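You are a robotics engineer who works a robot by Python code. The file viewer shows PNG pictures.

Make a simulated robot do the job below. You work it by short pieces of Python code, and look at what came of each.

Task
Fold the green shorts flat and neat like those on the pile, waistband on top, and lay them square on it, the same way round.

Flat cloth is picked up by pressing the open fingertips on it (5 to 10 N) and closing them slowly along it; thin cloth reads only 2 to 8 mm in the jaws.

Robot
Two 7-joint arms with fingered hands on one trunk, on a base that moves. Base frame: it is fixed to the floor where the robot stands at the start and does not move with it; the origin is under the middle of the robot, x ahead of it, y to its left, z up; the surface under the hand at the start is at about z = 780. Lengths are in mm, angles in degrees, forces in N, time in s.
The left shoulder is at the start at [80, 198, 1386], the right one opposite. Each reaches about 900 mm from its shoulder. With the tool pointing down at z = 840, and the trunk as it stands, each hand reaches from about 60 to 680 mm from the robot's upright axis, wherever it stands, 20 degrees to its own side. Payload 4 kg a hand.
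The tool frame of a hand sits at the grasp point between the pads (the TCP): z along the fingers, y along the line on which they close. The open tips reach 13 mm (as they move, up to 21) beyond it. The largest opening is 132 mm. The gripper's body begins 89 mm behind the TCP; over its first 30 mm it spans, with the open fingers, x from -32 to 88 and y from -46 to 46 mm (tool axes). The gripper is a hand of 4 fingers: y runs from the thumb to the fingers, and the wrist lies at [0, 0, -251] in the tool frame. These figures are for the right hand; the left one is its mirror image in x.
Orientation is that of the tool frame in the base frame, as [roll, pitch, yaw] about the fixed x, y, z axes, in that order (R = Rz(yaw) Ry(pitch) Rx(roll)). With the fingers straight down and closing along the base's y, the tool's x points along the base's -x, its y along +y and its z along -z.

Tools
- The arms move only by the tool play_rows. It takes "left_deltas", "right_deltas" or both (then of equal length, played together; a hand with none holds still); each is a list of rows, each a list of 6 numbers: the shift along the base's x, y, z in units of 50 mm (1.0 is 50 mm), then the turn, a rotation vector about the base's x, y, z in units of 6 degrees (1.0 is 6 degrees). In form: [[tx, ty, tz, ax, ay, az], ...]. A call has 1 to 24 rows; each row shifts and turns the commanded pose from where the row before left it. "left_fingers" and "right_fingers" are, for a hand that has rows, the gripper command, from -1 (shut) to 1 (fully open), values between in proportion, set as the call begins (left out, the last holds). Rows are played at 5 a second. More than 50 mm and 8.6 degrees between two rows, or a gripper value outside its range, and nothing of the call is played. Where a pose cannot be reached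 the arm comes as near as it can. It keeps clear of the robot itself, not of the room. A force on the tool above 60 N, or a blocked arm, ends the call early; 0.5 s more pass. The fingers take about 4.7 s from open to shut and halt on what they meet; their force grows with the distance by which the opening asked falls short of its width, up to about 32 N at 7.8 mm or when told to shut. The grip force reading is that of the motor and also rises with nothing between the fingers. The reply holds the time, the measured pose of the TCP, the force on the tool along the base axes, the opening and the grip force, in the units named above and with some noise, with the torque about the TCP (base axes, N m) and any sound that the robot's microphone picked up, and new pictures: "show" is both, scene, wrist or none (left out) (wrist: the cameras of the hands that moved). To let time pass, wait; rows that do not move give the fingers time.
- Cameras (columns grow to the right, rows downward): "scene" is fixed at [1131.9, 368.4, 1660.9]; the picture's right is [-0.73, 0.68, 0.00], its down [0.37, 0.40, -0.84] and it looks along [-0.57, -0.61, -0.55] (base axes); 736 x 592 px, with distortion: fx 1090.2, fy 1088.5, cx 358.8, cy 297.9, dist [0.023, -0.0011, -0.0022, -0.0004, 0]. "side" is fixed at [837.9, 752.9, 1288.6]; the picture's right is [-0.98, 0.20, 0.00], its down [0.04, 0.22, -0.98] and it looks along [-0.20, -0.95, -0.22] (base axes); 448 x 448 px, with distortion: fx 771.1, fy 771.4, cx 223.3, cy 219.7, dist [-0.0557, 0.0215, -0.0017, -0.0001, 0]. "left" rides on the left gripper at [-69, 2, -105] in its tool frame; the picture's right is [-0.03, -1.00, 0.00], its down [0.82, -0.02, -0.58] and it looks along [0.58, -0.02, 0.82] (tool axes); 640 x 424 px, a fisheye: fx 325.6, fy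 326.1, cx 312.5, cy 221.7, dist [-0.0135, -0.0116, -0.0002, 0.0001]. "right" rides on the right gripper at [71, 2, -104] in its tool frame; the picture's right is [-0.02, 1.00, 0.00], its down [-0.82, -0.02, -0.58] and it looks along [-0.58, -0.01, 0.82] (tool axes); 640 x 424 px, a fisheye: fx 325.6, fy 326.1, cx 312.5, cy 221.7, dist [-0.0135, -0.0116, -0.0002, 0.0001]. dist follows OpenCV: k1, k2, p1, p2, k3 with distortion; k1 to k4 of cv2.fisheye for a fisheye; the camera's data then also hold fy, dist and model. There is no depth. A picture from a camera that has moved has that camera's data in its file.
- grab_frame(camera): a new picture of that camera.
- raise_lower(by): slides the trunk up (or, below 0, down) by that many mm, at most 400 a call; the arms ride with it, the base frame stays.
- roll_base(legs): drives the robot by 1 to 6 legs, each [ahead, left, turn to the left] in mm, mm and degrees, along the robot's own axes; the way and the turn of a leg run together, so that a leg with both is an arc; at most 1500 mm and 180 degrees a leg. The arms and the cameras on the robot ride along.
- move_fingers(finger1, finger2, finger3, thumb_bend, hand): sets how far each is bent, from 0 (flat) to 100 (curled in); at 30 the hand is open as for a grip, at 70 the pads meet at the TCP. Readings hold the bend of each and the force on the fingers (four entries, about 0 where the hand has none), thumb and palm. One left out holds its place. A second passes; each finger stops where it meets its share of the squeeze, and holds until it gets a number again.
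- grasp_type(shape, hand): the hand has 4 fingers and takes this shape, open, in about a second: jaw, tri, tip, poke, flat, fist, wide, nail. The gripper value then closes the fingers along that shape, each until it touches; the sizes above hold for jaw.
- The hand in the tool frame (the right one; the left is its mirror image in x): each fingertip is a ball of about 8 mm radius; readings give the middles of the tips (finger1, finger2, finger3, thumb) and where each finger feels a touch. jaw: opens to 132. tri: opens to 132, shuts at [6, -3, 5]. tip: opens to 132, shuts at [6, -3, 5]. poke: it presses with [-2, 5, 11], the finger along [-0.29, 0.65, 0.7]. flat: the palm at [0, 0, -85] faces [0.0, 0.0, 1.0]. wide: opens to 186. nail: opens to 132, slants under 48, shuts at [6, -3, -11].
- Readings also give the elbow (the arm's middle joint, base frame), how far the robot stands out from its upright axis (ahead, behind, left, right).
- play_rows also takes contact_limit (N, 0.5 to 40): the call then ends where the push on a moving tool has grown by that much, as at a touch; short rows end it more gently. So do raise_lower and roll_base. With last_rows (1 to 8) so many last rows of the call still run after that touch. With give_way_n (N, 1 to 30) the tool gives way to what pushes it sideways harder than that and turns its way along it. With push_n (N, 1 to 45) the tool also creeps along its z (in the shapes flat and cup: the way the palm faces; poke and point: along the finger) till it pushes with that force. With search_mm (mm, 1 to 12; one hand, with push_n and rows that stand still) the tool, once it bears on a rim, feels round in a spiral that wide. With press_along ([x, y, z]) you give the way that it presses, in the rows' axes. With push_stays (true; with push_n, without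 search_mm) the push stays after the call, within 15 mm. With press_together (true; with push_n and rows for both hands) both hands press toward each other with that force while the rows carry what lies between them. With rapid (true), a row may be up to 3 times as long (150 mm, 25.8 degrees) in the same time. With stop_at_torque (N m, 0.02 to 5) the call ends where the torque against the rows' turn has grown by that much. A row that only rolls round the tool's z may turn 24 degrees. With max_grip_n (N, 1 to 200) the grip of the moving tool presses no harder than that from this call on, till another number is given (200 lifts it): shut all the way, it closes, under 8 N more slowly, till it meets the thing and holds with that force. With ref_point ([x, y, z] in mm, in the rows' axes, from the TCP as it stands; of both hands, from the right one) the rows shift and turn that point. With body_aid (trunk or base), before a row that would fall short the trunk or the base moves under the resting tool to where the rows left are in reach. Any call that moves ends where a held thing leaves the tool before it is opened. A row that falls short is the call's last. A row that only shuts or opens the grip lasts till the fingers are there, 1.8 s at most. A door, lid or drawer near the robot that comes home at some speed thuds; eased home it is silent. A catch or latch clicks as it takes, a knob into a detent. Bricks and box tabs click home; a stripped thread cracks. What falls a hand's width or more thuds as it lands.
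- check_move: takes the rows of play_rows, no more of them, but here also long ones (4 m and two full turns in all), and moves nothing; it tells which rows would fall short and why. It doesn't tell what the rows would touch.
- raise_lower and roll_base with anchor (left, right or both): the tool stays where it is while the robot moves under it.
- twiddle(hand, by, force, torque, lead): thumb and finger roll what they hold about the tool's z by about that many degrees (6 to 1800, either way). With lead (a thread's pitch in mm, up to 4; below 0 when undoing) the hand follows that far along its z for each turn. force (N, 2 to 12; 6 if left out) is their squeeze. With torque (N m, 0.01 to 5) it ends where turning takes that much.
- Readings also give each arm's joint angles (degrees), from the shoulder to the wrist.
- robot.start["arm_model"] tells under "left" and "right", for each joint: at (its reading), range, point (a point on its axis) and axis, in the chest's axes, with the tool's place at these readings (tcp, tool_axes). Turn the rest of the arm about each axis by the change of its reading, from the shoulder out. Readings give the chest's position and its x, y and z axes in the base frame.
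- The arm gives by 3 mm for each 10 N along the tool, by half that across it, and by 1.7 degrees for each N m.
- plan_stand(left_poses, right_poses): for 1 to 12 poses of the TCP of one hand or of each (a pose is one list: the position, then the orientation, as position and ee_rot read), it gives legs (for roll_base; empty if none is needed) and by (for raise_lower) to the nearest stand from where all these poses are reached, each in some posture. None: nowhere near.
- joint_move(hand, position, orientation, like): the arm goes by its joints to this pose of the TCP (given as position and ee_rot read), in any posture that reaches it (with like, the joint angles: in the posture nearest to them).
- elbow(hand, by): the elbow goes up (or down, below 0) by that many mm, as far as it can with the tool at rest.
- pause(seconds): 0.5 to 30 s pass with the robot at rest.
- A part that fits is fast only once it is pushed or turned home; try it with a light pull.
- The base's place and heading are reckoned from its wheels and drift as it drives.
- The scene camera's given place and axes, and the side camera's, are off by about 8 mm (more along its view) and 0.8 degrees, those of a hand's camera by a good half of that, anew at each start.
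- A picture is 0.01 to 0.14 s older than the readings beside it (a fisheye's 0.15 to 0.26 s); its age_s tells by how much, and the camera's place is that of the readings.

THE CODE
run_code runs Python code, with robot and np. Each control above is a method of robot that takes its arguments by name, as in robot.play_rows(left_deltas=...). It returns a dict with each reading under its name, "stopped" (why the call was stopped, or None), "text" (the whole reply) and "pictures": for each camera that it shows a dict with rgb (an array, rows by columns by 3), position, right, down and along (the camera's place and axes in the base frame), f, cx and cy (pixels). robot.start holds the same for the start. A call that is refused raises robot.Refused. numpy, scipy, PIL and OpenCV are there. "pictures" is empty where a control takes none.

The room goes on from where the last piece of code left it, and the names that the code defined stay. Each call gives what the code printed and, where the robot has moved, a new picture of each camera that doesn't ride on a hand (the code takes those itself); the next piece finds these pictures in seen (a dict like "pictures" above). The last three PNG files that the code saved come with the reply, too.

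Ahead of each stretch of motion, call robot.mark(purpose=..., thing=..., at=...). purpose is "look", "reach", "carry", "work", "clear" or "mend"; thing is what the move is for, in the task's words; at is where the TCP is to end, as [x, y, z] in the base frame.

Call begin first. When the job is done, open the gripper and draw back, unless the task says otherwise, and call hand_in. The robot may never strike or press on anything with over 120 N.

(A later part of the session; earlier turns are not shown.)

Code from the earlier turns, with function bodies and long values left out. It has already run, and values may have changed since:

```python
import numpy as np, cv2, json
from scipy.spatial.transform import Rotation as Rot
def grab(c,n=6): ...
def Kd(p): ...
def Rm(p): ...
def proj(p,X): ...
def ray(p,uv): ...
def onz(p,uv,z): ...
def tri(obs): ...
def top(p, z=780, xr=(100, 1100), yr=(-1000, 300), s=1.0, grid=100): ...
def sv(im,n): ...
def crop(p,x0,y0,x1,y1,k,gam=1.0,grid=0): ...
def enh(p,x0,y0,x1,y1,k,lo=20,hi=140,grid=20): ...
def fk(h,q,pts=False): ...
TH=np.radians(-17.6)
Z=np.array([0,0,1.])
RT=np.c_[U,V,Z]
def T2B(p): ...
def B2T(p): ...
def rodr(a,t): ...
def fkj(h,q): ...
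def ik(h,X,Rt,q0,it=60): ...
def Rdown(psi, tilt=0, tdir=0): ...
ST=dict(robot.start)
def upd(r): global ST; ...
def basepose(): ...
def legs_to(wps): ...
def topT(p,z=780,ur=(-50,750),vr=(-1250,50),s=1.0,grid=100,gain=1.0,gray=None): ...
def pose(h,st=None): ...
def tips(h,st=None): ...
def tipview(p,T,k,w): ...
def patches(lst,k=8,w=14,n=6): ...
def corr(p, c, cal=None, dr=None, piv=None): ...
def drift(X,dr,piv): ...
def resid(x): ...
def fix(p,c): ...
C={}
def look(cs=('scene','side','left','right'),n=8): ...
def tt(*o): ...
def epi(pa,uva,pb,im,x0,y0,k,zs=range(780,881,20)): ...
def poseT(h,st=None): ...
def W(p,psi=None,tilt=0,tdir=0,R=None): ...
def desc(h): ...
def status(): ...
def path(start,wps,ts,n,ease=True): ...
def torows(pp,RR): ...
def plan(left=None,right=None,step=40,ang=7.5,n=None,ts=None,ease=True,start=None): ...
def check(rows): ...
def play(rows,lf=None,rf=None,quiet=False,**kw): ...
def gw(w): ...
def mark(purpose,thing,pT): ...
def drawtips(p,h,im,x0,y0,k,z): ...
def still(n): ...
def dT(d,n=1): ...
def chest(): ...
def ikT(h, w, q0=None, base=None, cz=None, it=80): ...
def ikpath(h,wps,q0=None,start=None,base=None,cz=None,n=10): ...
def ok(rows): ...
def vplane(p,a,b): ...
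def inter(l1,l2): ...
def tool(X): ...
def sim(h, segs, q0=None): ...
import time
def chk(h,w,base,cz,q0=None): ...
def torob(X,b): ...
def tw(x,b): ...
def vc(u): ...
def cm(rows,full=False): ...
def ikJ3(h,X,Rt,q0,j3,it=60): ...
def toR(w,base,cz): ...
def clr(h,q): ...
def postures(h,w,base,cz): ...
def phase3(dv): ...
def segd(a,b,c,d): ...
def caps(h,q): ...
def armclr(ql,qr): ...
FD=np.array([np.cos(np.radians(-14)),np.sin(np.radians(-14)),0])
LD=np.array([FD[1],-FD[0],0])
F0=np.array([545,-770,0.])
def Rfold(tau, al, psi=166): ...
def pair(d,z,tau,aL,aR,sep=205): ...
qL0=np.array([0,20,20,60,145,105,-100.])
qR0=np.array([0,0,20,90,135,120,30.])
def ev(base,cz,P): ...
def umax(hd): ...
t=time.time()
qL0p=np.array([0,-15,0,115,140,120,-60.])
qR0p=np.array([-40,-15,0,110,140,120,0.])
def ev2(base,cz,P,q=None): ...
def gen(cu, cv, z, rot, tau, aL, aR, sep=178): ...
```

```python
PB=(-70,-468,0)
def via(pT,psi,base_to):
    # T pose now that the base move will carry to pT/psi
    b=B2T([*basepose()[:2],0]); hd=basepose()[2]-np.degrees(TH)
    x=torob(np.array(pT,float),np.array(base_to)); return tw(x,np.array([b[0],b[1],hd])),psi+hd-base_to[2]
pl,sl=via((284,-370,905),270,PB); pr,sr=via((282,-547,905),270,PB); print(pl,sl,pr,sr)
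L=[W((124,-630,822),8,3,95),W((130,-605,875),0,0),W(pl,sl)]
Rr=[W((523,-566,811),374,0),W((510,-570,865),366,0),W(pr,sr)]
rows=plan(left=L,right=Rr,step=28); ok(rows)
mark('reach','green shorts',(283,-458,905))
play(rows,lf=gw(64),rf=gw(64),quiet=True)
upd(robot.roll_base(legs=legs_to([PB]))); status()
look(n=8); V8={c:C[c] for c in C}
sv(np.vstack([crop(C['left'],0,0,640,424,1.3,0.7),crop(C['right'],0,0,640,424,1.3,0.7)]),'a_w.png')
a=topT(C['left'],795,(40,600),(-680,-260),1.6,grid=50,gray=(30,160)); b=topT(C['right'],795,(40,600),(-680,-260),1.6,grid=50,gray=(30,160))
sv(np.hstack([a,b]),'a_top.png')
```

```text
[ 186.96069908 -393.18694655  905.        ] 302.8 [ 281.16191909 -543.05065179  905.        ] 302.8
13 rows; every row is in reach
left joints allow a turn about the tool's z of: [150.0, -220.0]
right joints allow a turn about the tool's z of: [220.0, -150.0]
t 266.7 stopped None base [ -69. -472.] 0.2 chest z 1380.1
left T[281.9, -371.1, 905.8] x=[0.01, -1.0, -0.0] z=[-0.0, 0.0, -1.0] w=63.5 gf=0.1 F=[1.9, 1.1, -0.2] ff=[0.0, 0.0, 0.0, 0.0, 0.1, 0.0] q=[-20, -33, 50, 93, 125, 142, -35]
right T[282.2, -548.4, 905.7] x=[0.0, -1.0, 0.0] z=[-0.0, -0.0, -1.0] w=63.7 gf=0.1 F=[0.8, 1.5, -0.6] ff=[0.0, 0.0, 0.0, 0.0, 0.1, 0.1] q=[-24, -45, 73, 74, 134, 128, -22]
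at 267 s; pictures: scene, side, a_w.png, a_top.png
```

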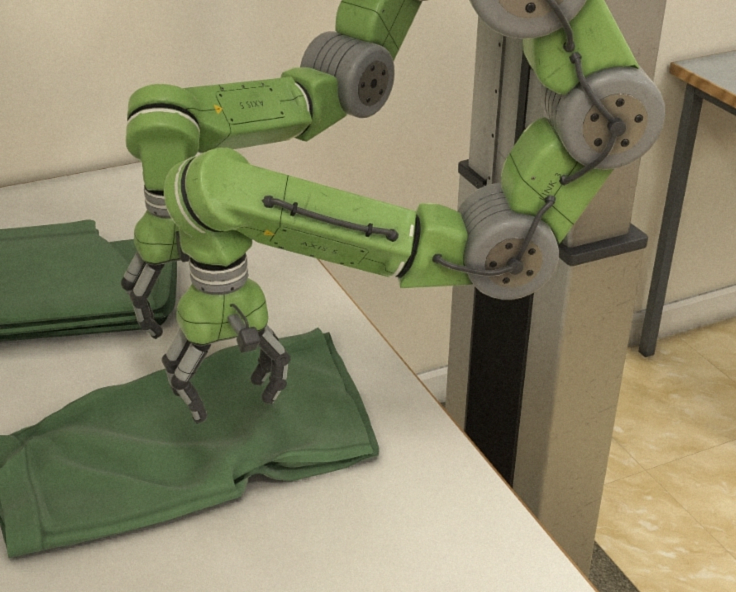

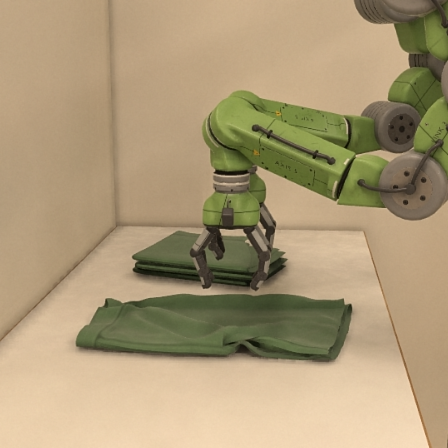

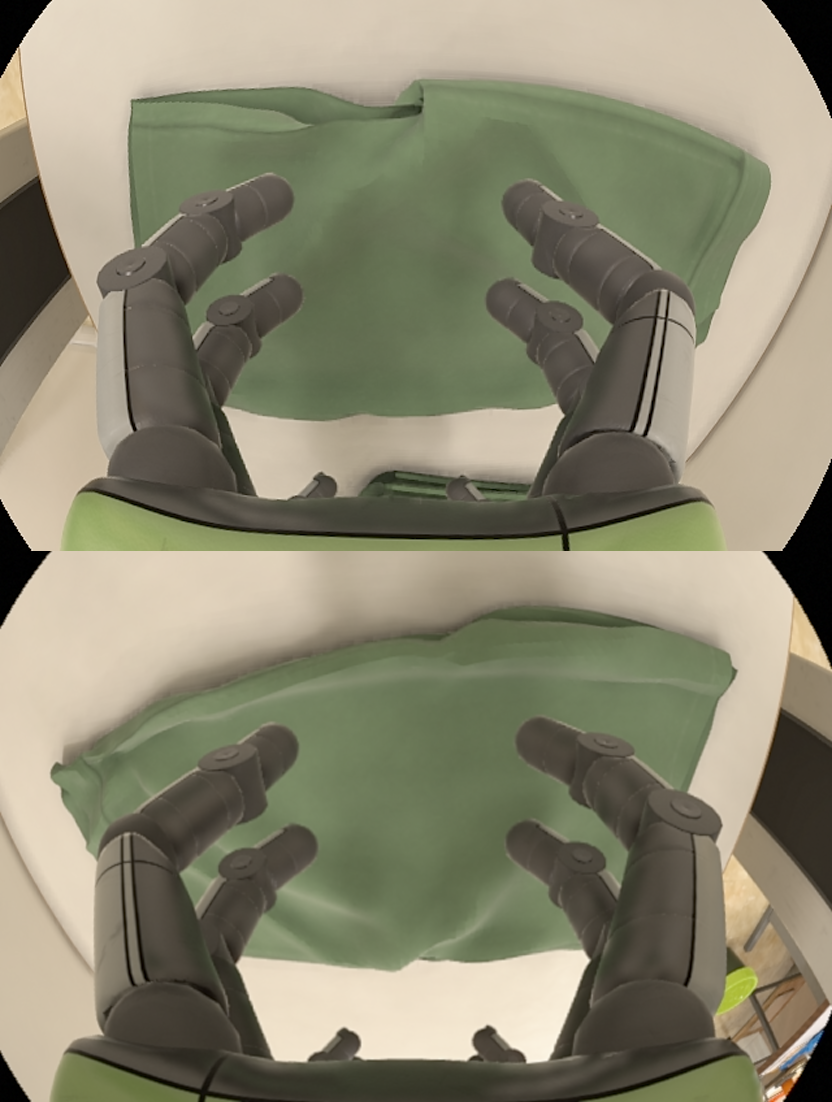

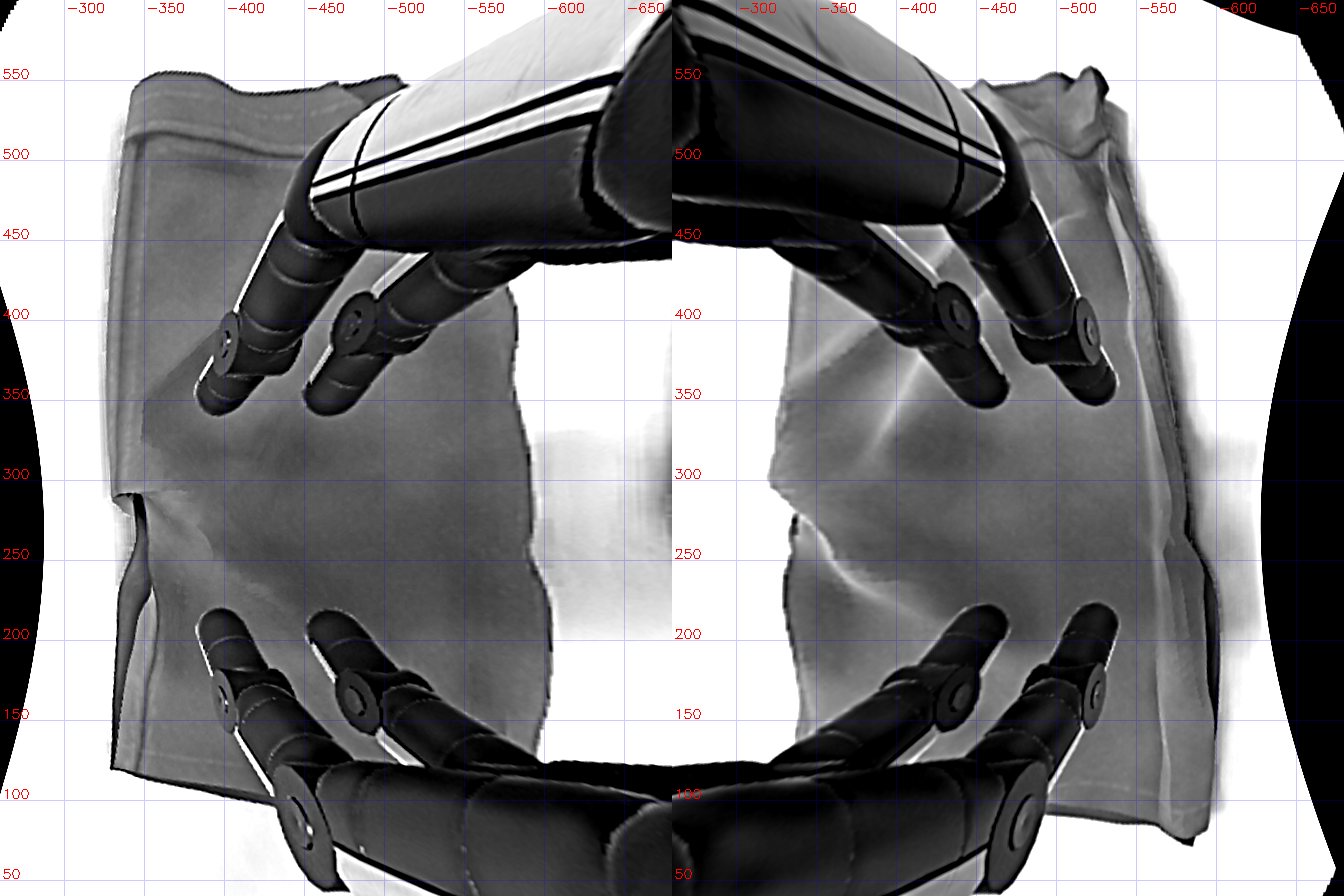

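```python
sv(np.hstack([enh(C['right'],25,130,145,250,7,30,160),enh(C['side'],70,280,170,360,10,40,160)[:,:1000].repeat(1,0)[:800].tolist() if 0 else cv2.resize(enh(C['side'],70,280,170,360,10,40,160),(1050,840))]),'a_r.png')
sv(enh(C['scene'],0,200,200,350,7,30,150),'a_s.png')
sv(topT(C['scene'],822,(180,600),(-1080,-660),2.5,grid=50,gray=(30,150)),'a_top.png')
print('waist fold corner',tt((C['left'],(588,125)),(C['scene'],(9,553))))
print('crotch',tt((C['left'],(322,62)),(C['scene'],(238,495))))
print('inner hem',tt((C['left'],(101,77)),(C['scene'],(378,456))))
print('outer hem',tt((C['right'],(566,91)),(C['scene'],(328,333))))
```

```text
waist fold corner ([547.0, -343.0, 790.0], [1.6, 1.6])
crotch ([292.0, -332.0, 787.0], [2.3, 2.3])
inner hem ([117.0, -329.0, 788.0], [1.9, 1.9])
outer hem ([74.0, -585.0, 794.0], [2.2, 2.2])
at 267 s; pictures: a_r.png, a_s.png, a_top.png
```

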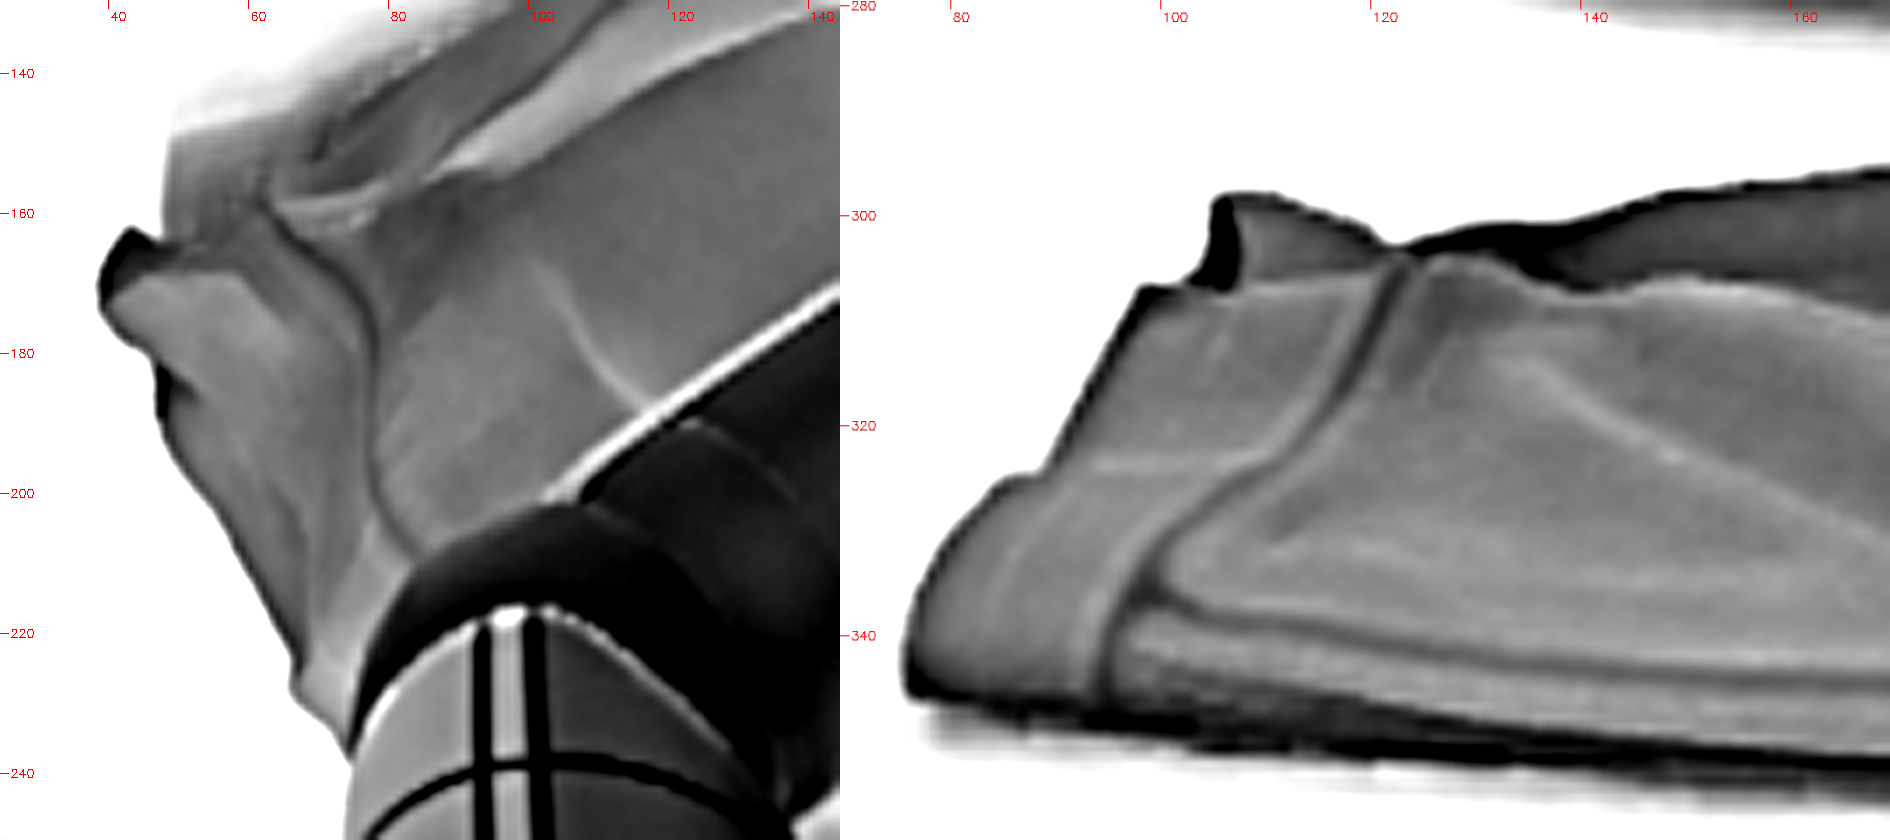

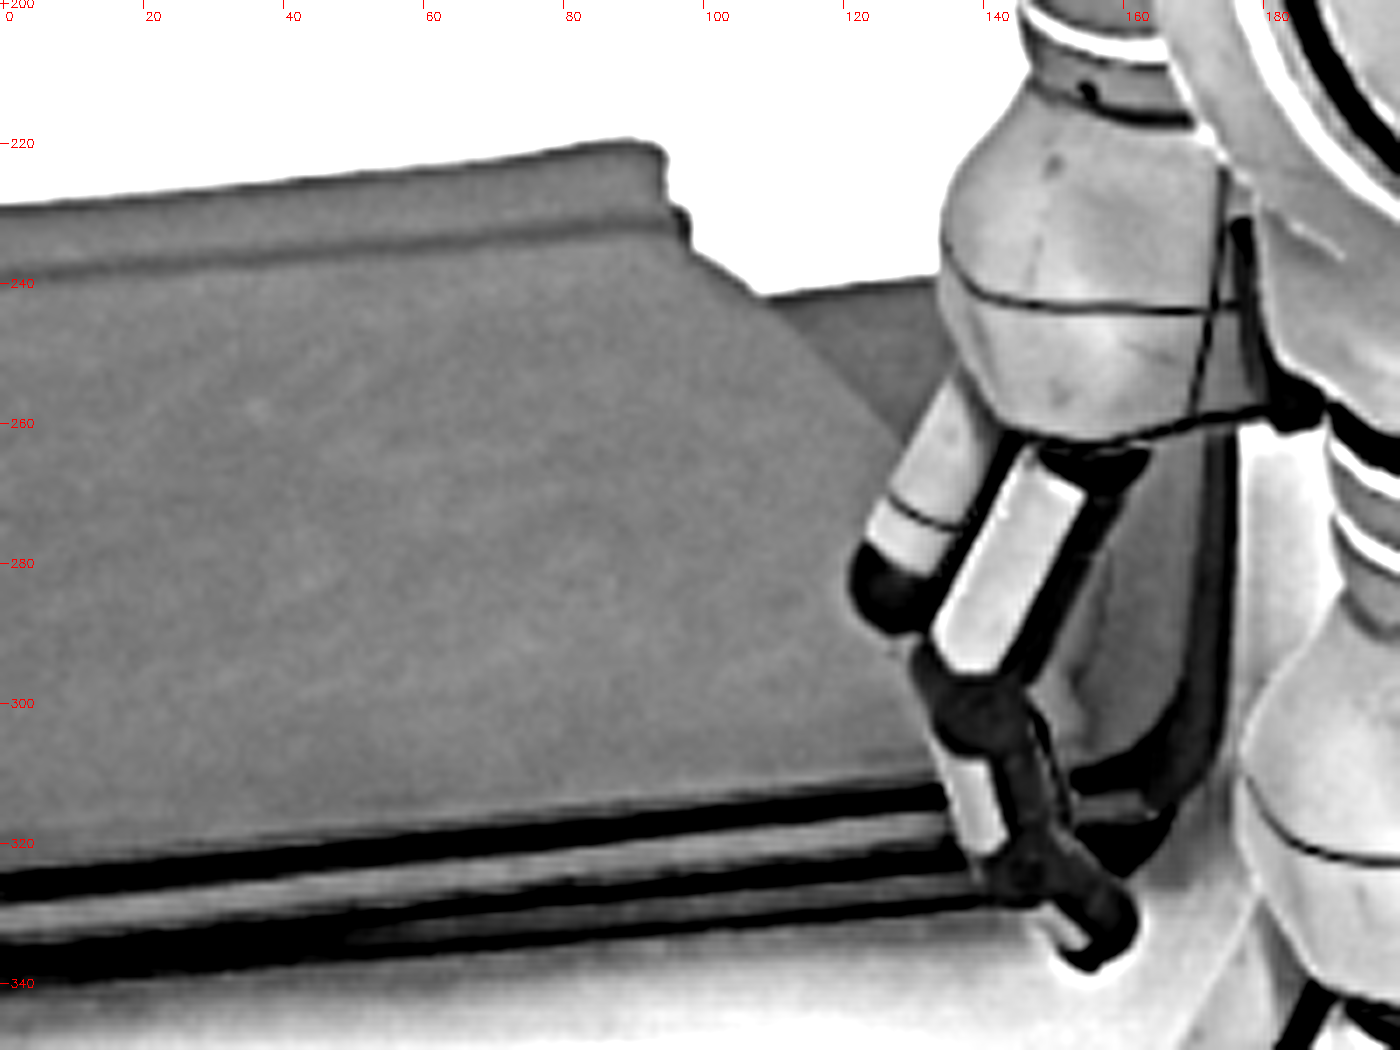

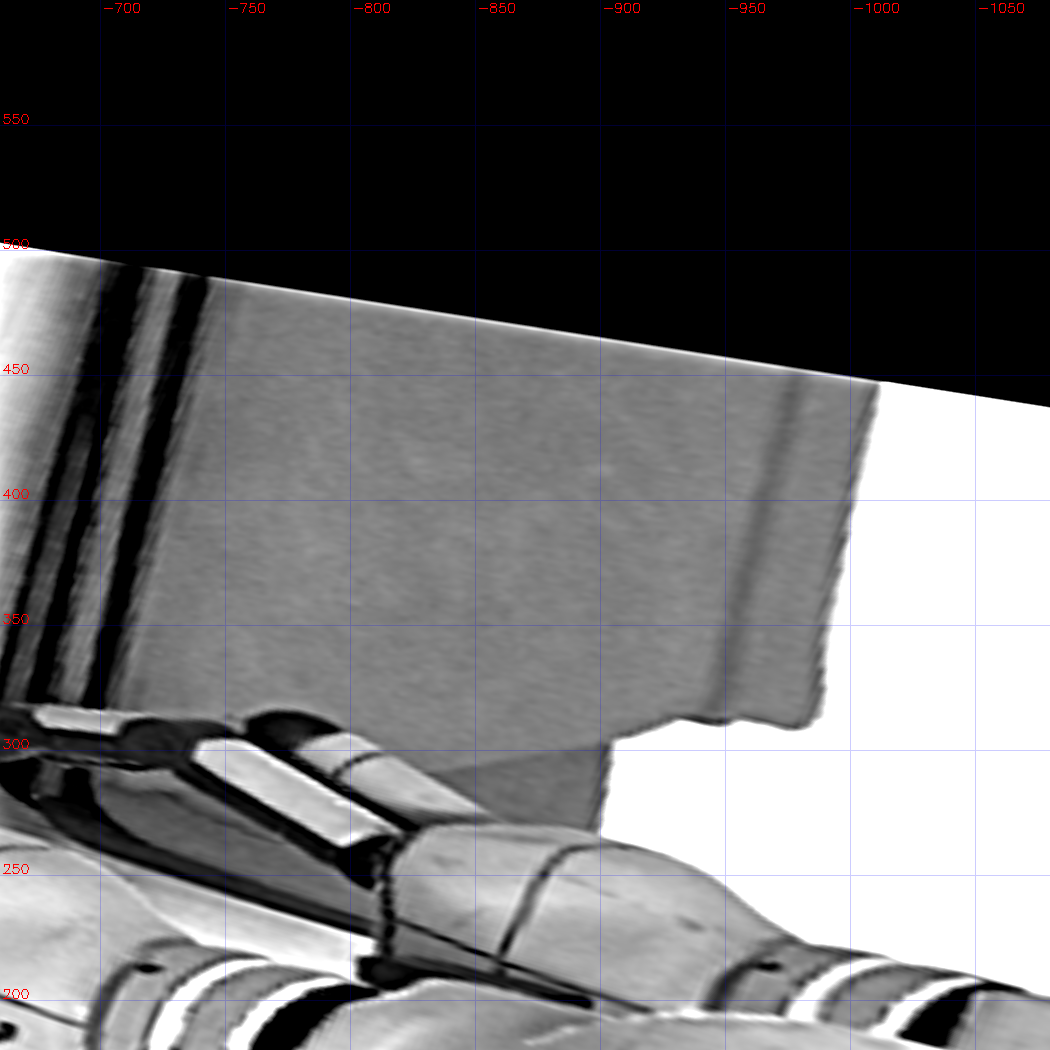

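```python
rows=plan(left=[W((281,-379,813),270)],right=[W((281,-549,813),270)],step=22); ok(rows)
mark('reach','green shorts',(281,-464,799))
play(rows,quiet=True)
play({'left':still(9),'right':still(9)},push_n=8)
for h in ('left','right'): print(B2T(tips(h)).round(0).tolist(),ST[h+'_finger forces'])
look(['left','right'],3)
sv(np.vstack([crop(C['left'],0,0,640,424,1.3,0.7),crop(C['right'],0,0,640,424,1.3,0.7)]),'a_w.png')
```

```text
5 rows; every row is in reach
left joints allow a turn about the tool's z of: [160.0, -190.0]
right joints allow a turn about the tool's z of: [190.0, -170.0]
left joints allow a turn about the tool's z of: [160.0, -190.0]
right joints allow a turn about the tool's z of: [180.0, -170.0]
t 270.4 stopped None base [ -69. -472.] 0.2 chest z 1380.2
left T[281.3, -377.1, 798.6] x=[-0.0, -1.0, 0.0] z=[-0.0, 0.0, -1.0] w=63.6 gf=0.0 F=[0.3, -0.4, 5.5] ff=[0.1, 0.0, 0.0, 0.1, 0.0, 0.1] q=[-21, -24, 30, 88, 142, 116, -18]
right T[281.3, -546.8, 798.1] x=[0.0, -1.0, 0.0] z=[-0.0, -0.0, -1.0] w=63.5 gf=0.1 F=[0.2, 0.7, 5.5] ff=[0.1, 0.0, 0.0, 0.0, 0.0, 0.1] q=[-24, -35, 54, 69, 146, 107, -10]
[[242.0, -359.0, 793.0], [242.0, -395.0, 793.0], [321.0, -395.0, 794.0], [321.0, -359.0, 794.0]] [0.1, 0.0, 0.0, 0.1, 0.0, 0.1]
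[[242.0, -565.0, 794.0], [242.0, -529.0, 793.0], [321.0, -529.0, 793.0], [321.0, -565.0, 794.0]] [0.1, 0.0, 0.0, 0.0, 0.0, 0.1]
at 271 s; pictures: scene, side, a_w.png
```

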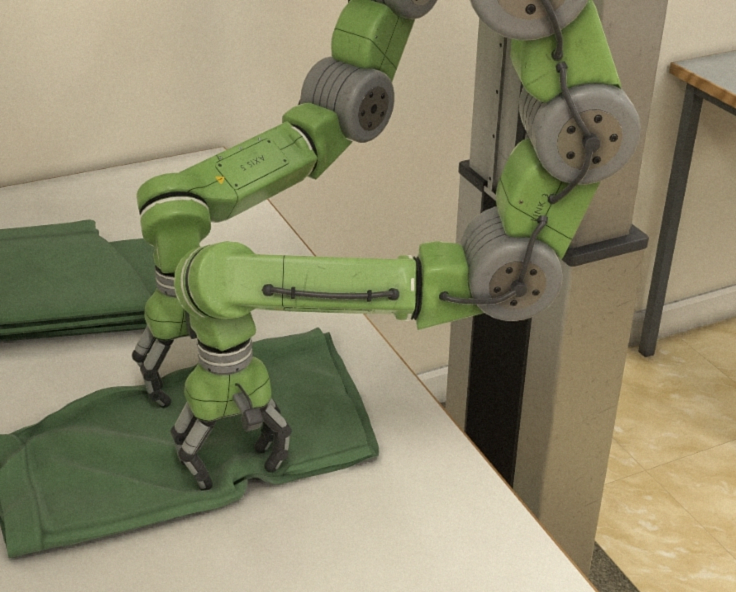

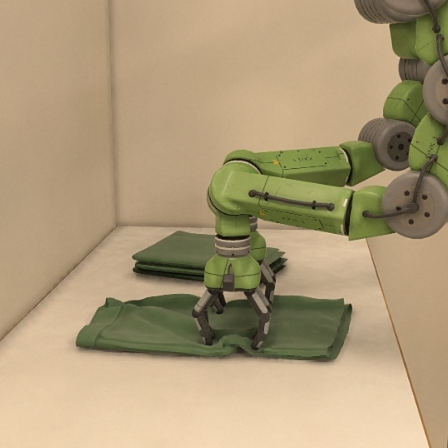

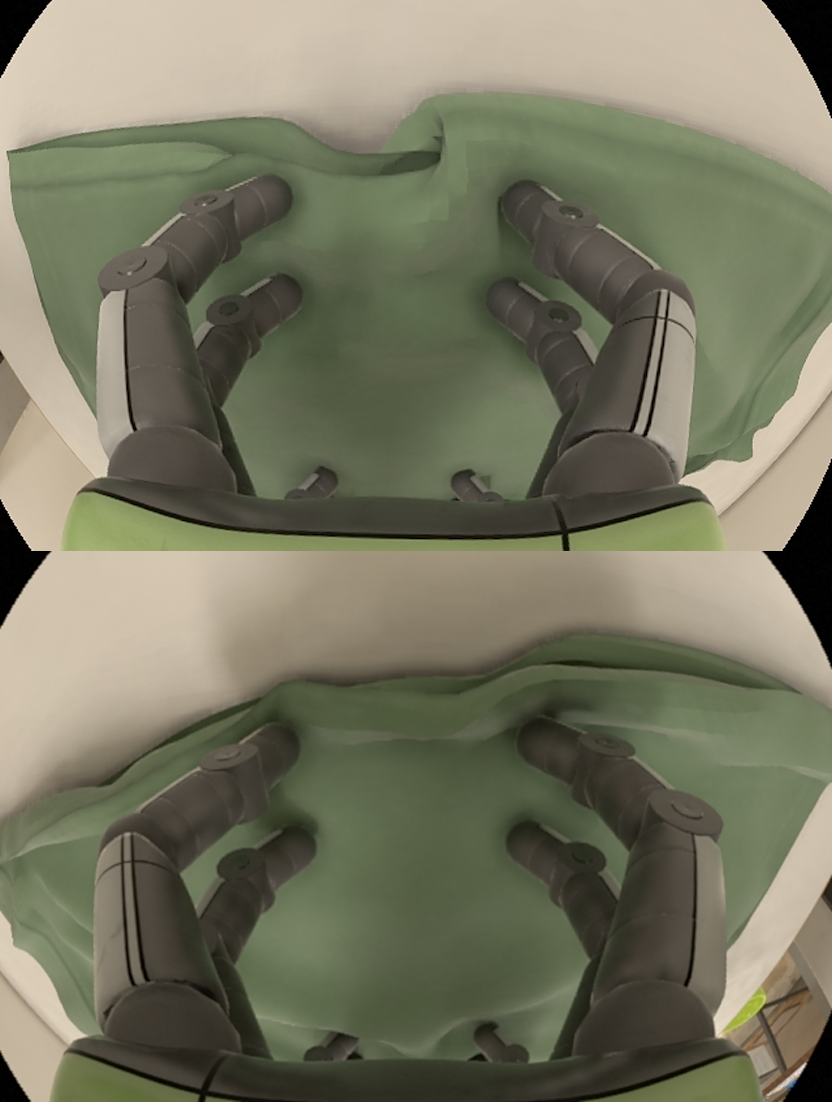

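```python
play({'left':still(14),'right':still(14)},lf=-1,rf=-1,push_n=9)
for h in ('left','right'): print(B2T(tips(h)).round(0).tolist(),ST[h+'_fingertips'])
look(['left','right'],4)
sv(np.vstack([crop(C['left'],0,0,640,424,1.4,0.7),crop(C['right'],0,0,640,424,1.4,0.7)]),'a_w.png')
```

```text
left joints allow a turn about the tool's z of: [160.0, -190.0]
right joints allow a turn about the tool's z of: [180.0, -170.0]
t 276.8 stopped None base [ -69. -472.] 0.2 chest z 1380.2
left T[281.1, -377.7, 797.3] x=[0.0, -1.0, 0.0] z=[0.0, 0.0, -1.0] w=11.7 gf=32.0 F=[-1.2, -1.0, 8.7] ff=[0.1, 0.1, 0.1, 0.1, 0.0, 0.1] q=[-21, -24, 30, 88, 142, 115, -17]
right T[282.2, -545.9, 797.4] x=[0.0, -1.0, 0.0] z=[-0.0, -0.0, -1.0] w=3.4 gf=31.5 F=[0.3, -0.3, 9.0] ff=[0.0, 0.1, 0.0, 0.1, 0.0, 0.1] q=[-24, -34, 54, 69, 146, 107, -10]
[[271.0, -360.0, 794.0], [274.0, -396.0, 795.0], [291.0, -396.0, 794.0], [290.0, -360.0, 794.0]] [[-17.9, 10.5, 3.7], [18.1, 7.4, 1.8], [18.0, -10.3, 3.5], [-18.1, -9.4, 2.9]]
[[266.0, -564.0, 794.0], [269.0, -528.0, 793.0], [286.0, -527.0, 795.0], [284.0, -564.0, 794.0]] [[17.6, 16.3, 3.8], [-17.8, 12.7, 4.5], [-18.5, -4.3, 1.9], [18.2, -1.5, 3.7]]
at 277 s; pictures: scene, side, a_w.png
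```

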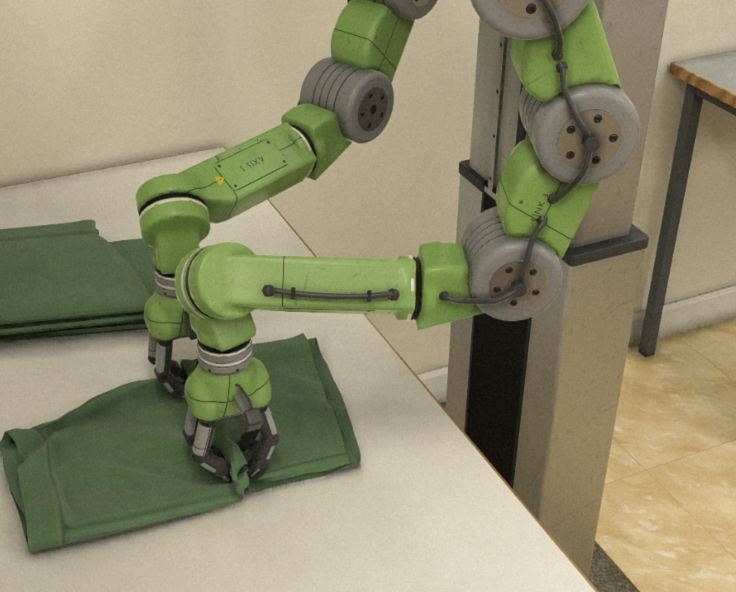

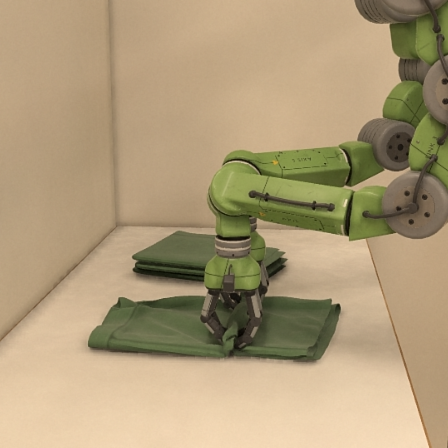

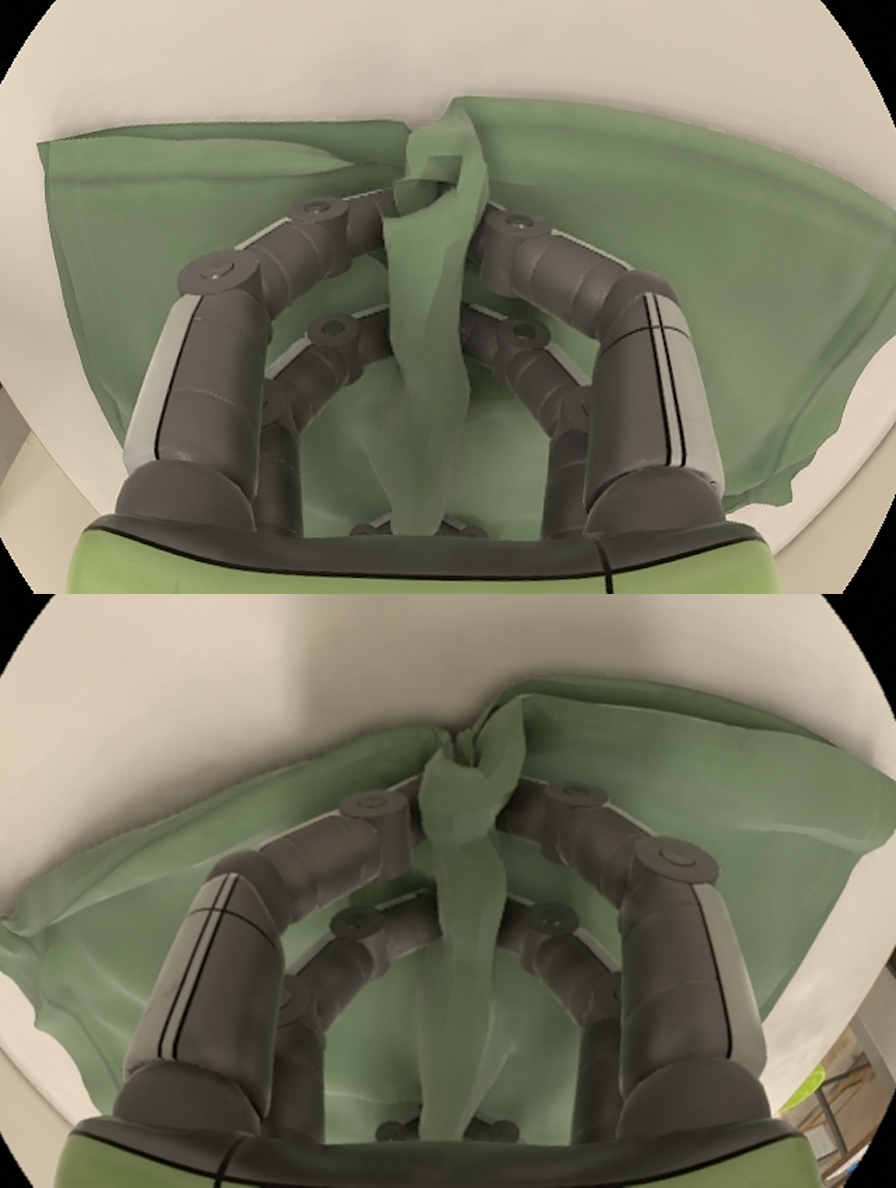

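```python
SEP=169
def G(*a,**k): return gen(*a,sep=SEP,**k)
def planG(lst,step=30,**k):
    Ps=[G(*a) for a in lst]; return plan(left=[p[0] for p in Ps],right=[p[1] for p in Ps],step=step,**k)
for top,tau,cu in [(1100,30,345),(1100,35,370),(1100,25,340),(1055,25,330)]:
    print(top,tau,cu,cm(planG([(283,-462,860,0,2,0,0),(295,-462,960,0,12,0,0),(cu,-462,top,0,tau,0,0)])))
cen=lambda d: F0+LD*d-FD*(46+SEP/2)
print(cen(20),cen(250))
for base in [(-36,-510,-26),(-43,-500,-30),(-43,-530,-30),(-55,-520,-35),(-28,-520,-20)]:
    print(base); q=(np.array(ST['left_joint angles']),np.array(ST['right_joint angles']))
    for cz,d,z,tau,aL,aR in [(1380,150,1110,30,0,12),(1380,250,1085,28,0,15),(1380,165,970,22,0,15),(1380,90,900,15,0,15),(1380,20,848,10,0,15),(1380,-25,848,5,0,15)]:
        c=cen(d); e,cc,k,ql,qr=ev2(base,cz,G(c[0],c[1],z,-104,tau,aL,aR),q); q=(ql,qr); print('  ',d,z,round(e),round(cc),round(k),ql.round().astype(int),qr.round().astype(int))
```

```text
1100 30 345 every row is in reach
1100 35 370 every row is in reach
1100 25 340 every row is in reach
1055 25 330 every row is in reach
[ 413.53796981 -757.83510715    0.        ] [ 357.89593382 -981.00312419    0.        ]
(-36, -510, -26)
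   150 1110 0 145 109 [-22  38  29  51 162 123 -90] [-24 -37  93  68  85 149  21]
   250 1085 45 162 79 [-31  71 -24  68 162 114 -80] [ -5 -35  79  83 106 133  19]
   165 970 14 146 98 [-26  48  -1  55 162 107 -84] [-16 -33  59  87 115 122  43]
   90 900 0 134 114 [-22  43  -3  55 160 104 -88] [-25 -28  48  85 125 115  60]
   20 848 0 118 127 [-18  38  -4  57 156 103 -93] [-33 -21  39  81 132 107  75]
   -25 848 0 109 132 [-16  34  -2  61 149 110 -98] [-37 -19  38  80 136 106  80]
(-43, -500, -30)
   150 1110 1 145 115 [-18  36  32  50 162 123 -90] [-26 -30  90  64  87 147  22]
   250 1085 40 159 91 [-27  49  20  42 162 112 -79] [ -8 -29  78  77 107 131  20]
   165 970 11 147 105 [-22  49  -4  57 162 107 -84] [-19 -28  60  81 117 121  43]
   90 900 0 134 119 [-18  44  -6  58 159 105 -89] [-27 -24  49  80 126 113  59]
   20 848 0 119 131 [-14  39  -7  60 156 104 -93] [-35 -18  41  76 133 105  74]
   -25 848 0 110 135 [-12  35  -6  64 148 111 -98] [-38 -16  39  75 137 105  78]
(-43, -530, -30)
   150 1110 0 142 122 [-16  29  40  51 160 127 -94] [-31 -32  93  62  83 150  23]
   250 1085 6 162 94 [-25  62 -12  63 162 115 -82] [-13 -33  80  78 103 134  22]
   165 970 0 146 112 [-20  50 -15  70 161 112 -88] [-24 -29  60  82 114 123  45]
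   90 900 0 128 125 [-16  44 -17  72 156 111 -93] [-32 -24  48  80 124 115  63]
   20 848 0 110 136 [-12  40 -19  73 154 109 -97] [-40 -17  39  76 131 107  77]
   -25 848 0 100 140 [  -9   38  -19   77  146  116 -103] [-43 -14  38  75 135 106  82]
(-55, -520, -35)
   150 1110 0 141 128 [-11  28  41  52 160 128 -94] [-34 -22  88  57  86 147  24]
   250 1085 3 163 108 [-20  62 -12  64 162 116 -83] [-18 -24  77  71 105 132  23]
   165 970 0 145 121 [-15  49 -15  71 161 113 -88] [-27 -22  59  76 115 121  46]
   90 900 0 127 131 [-11  44 -17  73 156 112 -94] [-35 -18  48  74 125 113  62]
   20 848 0 108 141 [ -6  39 -19  74 153 110 -98] [-42 -11  39  70 133 105  76]
   -25 848 0 98 144 [  -4   37  -19   78  146  116 -104] [-45  -9  38  69 137 104  81]
(-28, -520, -20)
   150 1110 0 144 101 [-28  43  21  54 162 123 -91] [-20 -45  93  77  80 154  18]
   250 1085 61 151 64 [-37  75 -24  62 162 109 -78] [  1 -39  74  94 103 137  15]
   165 970 21 140 89 [-33  62 -24  62 162 105 -83] [-11 -35  53  98 112 126  40]
   90 900 0 133 107 [-28  57 -24  59 161 101 -88] [-21 -30  41  96 122 118  59]
   20 848 0 119 123 [-24  51 -24  61 158 100 -92] [-30 -23  32  91 129 110  75]
   -25 848 0 109 128 [-22  48 -24  67 150 108 -97] [-34 -21  31  91 133 110  80]
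at 277 s; pictures: scene, side
```

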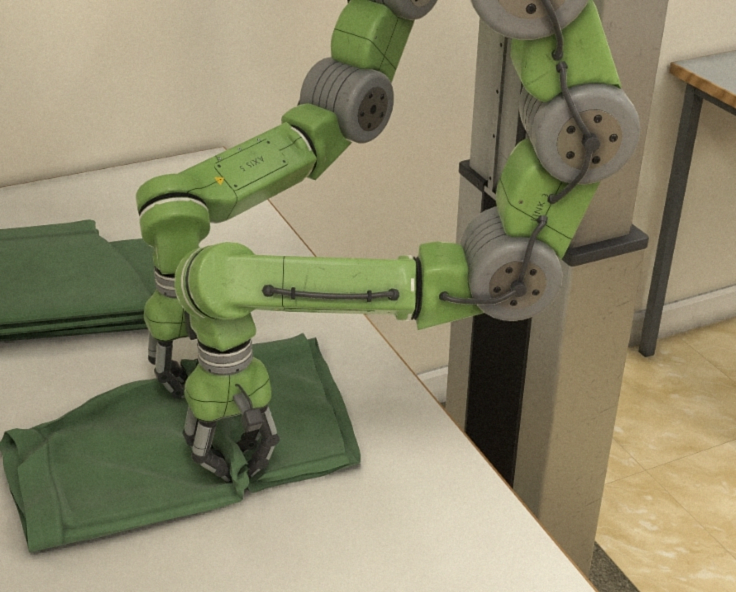

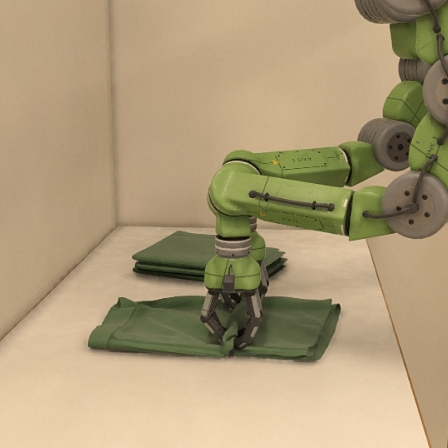

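```python
def curbase():
    b=B2T([*basepose()[:2],0]); return np.array([b[0],b[1],basepose()[2]-np.degrees(TH)])
def vv(w,bf):
    b=curbase(); return tw(torob(w[0],np.array(bf)),b), rodr(Z,np.radians(b[2]-bf[2]))@w[1]
def GP(d,z,tau,aL,aR): 
    c=cen(d); return G(c[0],c[1],z,-104,tau,aL,aR)
def virt(base,lay,mid=None):
    Ps=[G(295,-462,960,0,12,0,0),G(340,-462,1100,0,25,0,0)]
    Ps+= [[vv(w,base) for w in P] for P in ([G(365,-800,1105,-68,28,0,8)]+[GP(*a) for a in lay])]
    kw={}
    for i,h in enumerate(('left','right')):
        a=poseT(h); rr=[]
        for P in Ps:
            w=P[i]; rr.append(np.r_[RT@(w[0]-a[0])/50,RT@np.degrees(Rot.from_matrix(w[1]@a[1].T).as_rotvec())/6]); a=w
        kw[h+'_deltas']=np.array(rr).tolist()
    return robot.check_move(**kw)['text'].split('\n')[0][:400]
for base in [(-43,-500,-30),(-43,-530,-30),(-55,-520,-35)]:
    for aL,aR in [(0,15),(0,22),(5,25)]:
        print(base,aL,aR,virt(base,[(245,1085,30,aL,aR),(165,970,24,aL,aR),(90,900,15,aL,aR),(20,848,8,aL,aR),(-25,848,0,aL,aR)]))
```

```text
(-43, -500, -30) 0 15 left hand would fall short: row 4, 5 (row 4: joint 5 at its end (1 is at the shoulder); short by 27.0 mm and 4.0 degrees; another posture of the arm reaches the last pose; with body_aid the robot looks for a place from which the rows are in reach)
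(-43, -500, -30) 0 22 left hand would fall short: row 4, 5 (row 4: joint 5 at its end (1 is at the shoulder); short by 27.0 mm and 4.0 degrees; another posture of the arm reaches the last pose; with body_aid the robot looks for a place from which the rows are in reach)
(-43, -500, -30) 5 25 left hand would fall short: row 4 (row 4: joint 5 at its end (1 is at the shoulder); short by 7.0 mm and 1.0 degrees; another posture of the arm reaches the last pose; with body_aid the robot looks for a place from which the rows are in reach)
(-43, -530, -30) 0 15 left hand would fall short: row 4 (row 4: joint 5 at its end (1 is at the shoulder); short by 9.0 mm and 1.0 degrees; another posture of the arm reaches the last pose; with body_aid the robot looks for a place from which the rows are in reach)
(-43, -530, -30) 0 22 left hand would fall short: row 4 (row 4: joint 5 at its end (1 is at the shoulder); short by 9.0 mm and 1.0 degrees; another posture of the arm reaches the last pose; with body_aid the robot looks for a place from which the rows are in reach)
(-43, -530, -30) 5 25 every row is in reach
(-55, -520, -35) 0 15 left hand would fall short: row 4 (row 4: joint 5 at its end (1 is at the shoulder); short by 6.0 mm and 1.0 degrees; another posture of the arm reaches the last pose; with body_aid the robot looks for a place from which the rows are in reach)
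(-55, -520, -35) 0 22 left hand would fall short: row 4 (row 4: joint 5 at its end (1 is at the shoulder); short by 6.0 mm and 1.0 degrees; another posture of the arm reaches the last pose; with body_aid the robot looks for a place from which the rows are in reach)
(-55, -520, -35) 5 25 every row is in reach
at 277 s; pictures: scene, side
```

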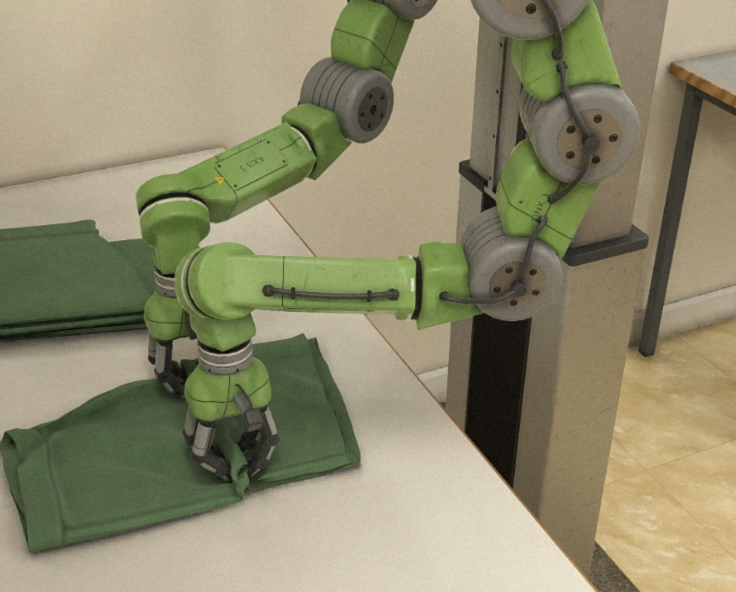

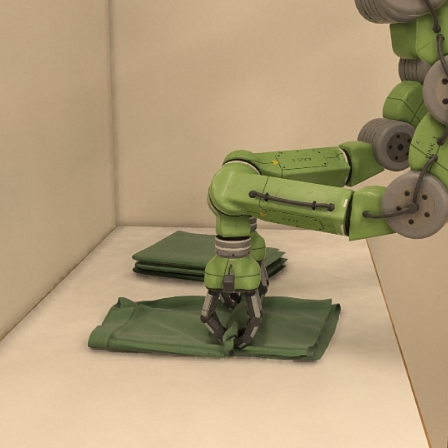

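```python
for base in [(-55,-540,-35),(-55,-600,-35)]:
    for aL,aR in [(0,0),(0,6),(0,12),(0,18)]:
        P=GP(20,848,8,aL,aR); e,cc,k,ql,qr=ev2(base,1380,P,(np.array([-14,39,-7,60,156,104,-93.]),np.array([-35,-18,41,76,133,105,74.])))
        print(base,aL,aR,round(cc),virt(base,[(245,1085,33,4,15),(165,970,26,3,15),(90,900,15,aL,aR),(20,848,8,aL,aR)])[:200])
```

```text
(-55, -540, -35) 0 0 76 right hand would fall short: row 7 (row 7: the arm would meet the other arm; short by 5.0 mm and 0.0 degrees; the last pose is in reach with the trunk moved by -250.0 mm; with body_aid the robot looks
(-55, -540, -35) 0 6 88 every row is in reach
(-55, -540, -35) 0 12 99 every row is in reach
(-55, -540, -35) 0 18 110 every row is in reach
(-55, -600, -35) 0 0 63 right hand would fall short: row 7 (row 7: the arm would meet the other arm; short by 59.0 mm and 5.0 degrees; no clear posture reaches the last pose from here; it does with the base -71.0 mm ahead an
(-55, -600, -35) 0 6 72 right hand would fall short: row 7 (row 7: the arm would meet the other arm; short by 37.0 mm and 3.0 degrees; no clear posture reaches the last pose from here; it does with the base -100.0 mm ahead a
(-55, -600, -35) 0 12 80 right hand would fall short: row 7 (row 7: the arm would meet the other arm; short by 16.0 mm and 1.0 degrees; no clear posture reaches the last pose from here; it does with the base -71.0 mm ahead an
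(-55, -600, -35) 0 18 89 right hand would fall short: row 7 (row 7: the arm would meet the other arm; short by 4.0 mm and 0.0 degrees; the last pose is in reach with the trunk moved by -300.0 mm; with body_aid the robot looks
at 277 s; pictures: scene, side
```

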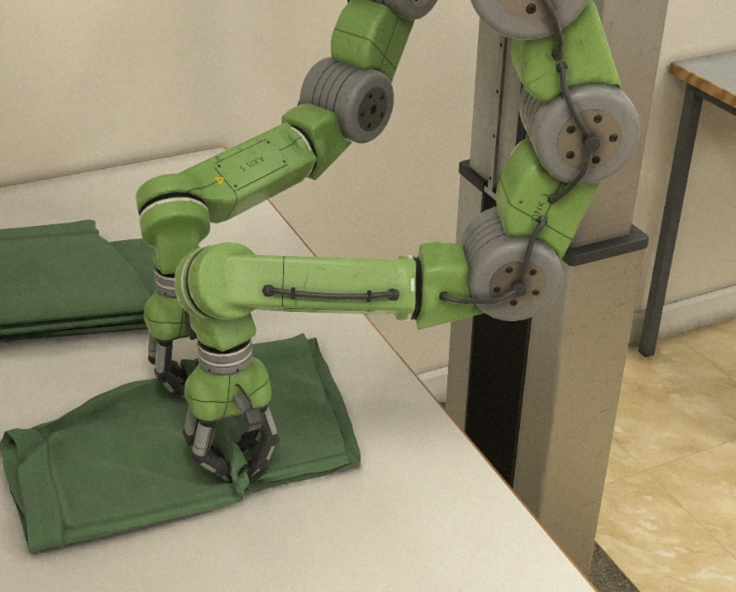

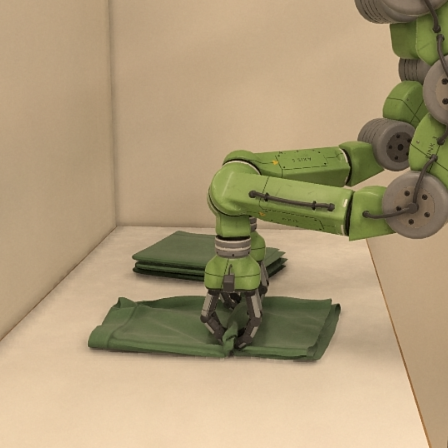

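```python
SEP=170
rows=planG([(282,-462,850,0,1,0,0),(290,-462,960,0,10,0,0),(312,-462,1050,0,21,0,0),(335,-462,1102,0,25,0,0)],step=26); ok(rows)
mark('work','green shorts',(335,-462,1102))
play(rows)
print(ST['left_fingertips'],ST['right_fingertips'])
look(['left','right'],2)
sv(np.vstack([crop(C['left'],0,0,640,424,1.4,0.7),crop(C['right'],0,0,640,424,1.4,0.7)]),'a_w.png')
```

```text
14 rows; every row is in reach
left joints allow a turn about the tool's z of: [140.0, -220.0]
right joints allow a turn about the tool's z of: [220.0, -150.0]
t 280.2 stopped None base [ -69. -472.] 0.2 chest z 1379.1
left T[336.1, -376.2, 1097.0] x=[-0.0, -1.0, 0.0] z=[0.42, -0.0, -0.91] w=11.4 gf=32.4 F=[-0.0, -1.3, -0.8] ff=[0.0, 0.0, 0.0, 0.1, 0.0, 0.1] q=[-25, -42, 74, 104, 108, 149, -42]
right T[335.0, -547.6, 1097.8] x=[0.0, -1.0, -0.01] z=[0.42, 0.01, -0.91] w=3.5 gf=32.2 F=[-1.1, 3.8, -2.2] ff=[0.0, 0.1, 0.0, 0.0, 0.0, 0.0] q=[-28, -52, 86, 96, 116, 137, -29]
[[-18.2, 8.9, 2.8], [17.4, 6.8, 2.4], [17.7, -11.3, 4.1], [-18.2, -10.1, 4.4]] [[18.4, 15.6, 3.5], [-18.4, 13.1, 3.7], [-17.9, -4.5, 2.7], [17.6, -2.3, 3.9]]
at 282 s; pictures: scene, side, a_w.png
```

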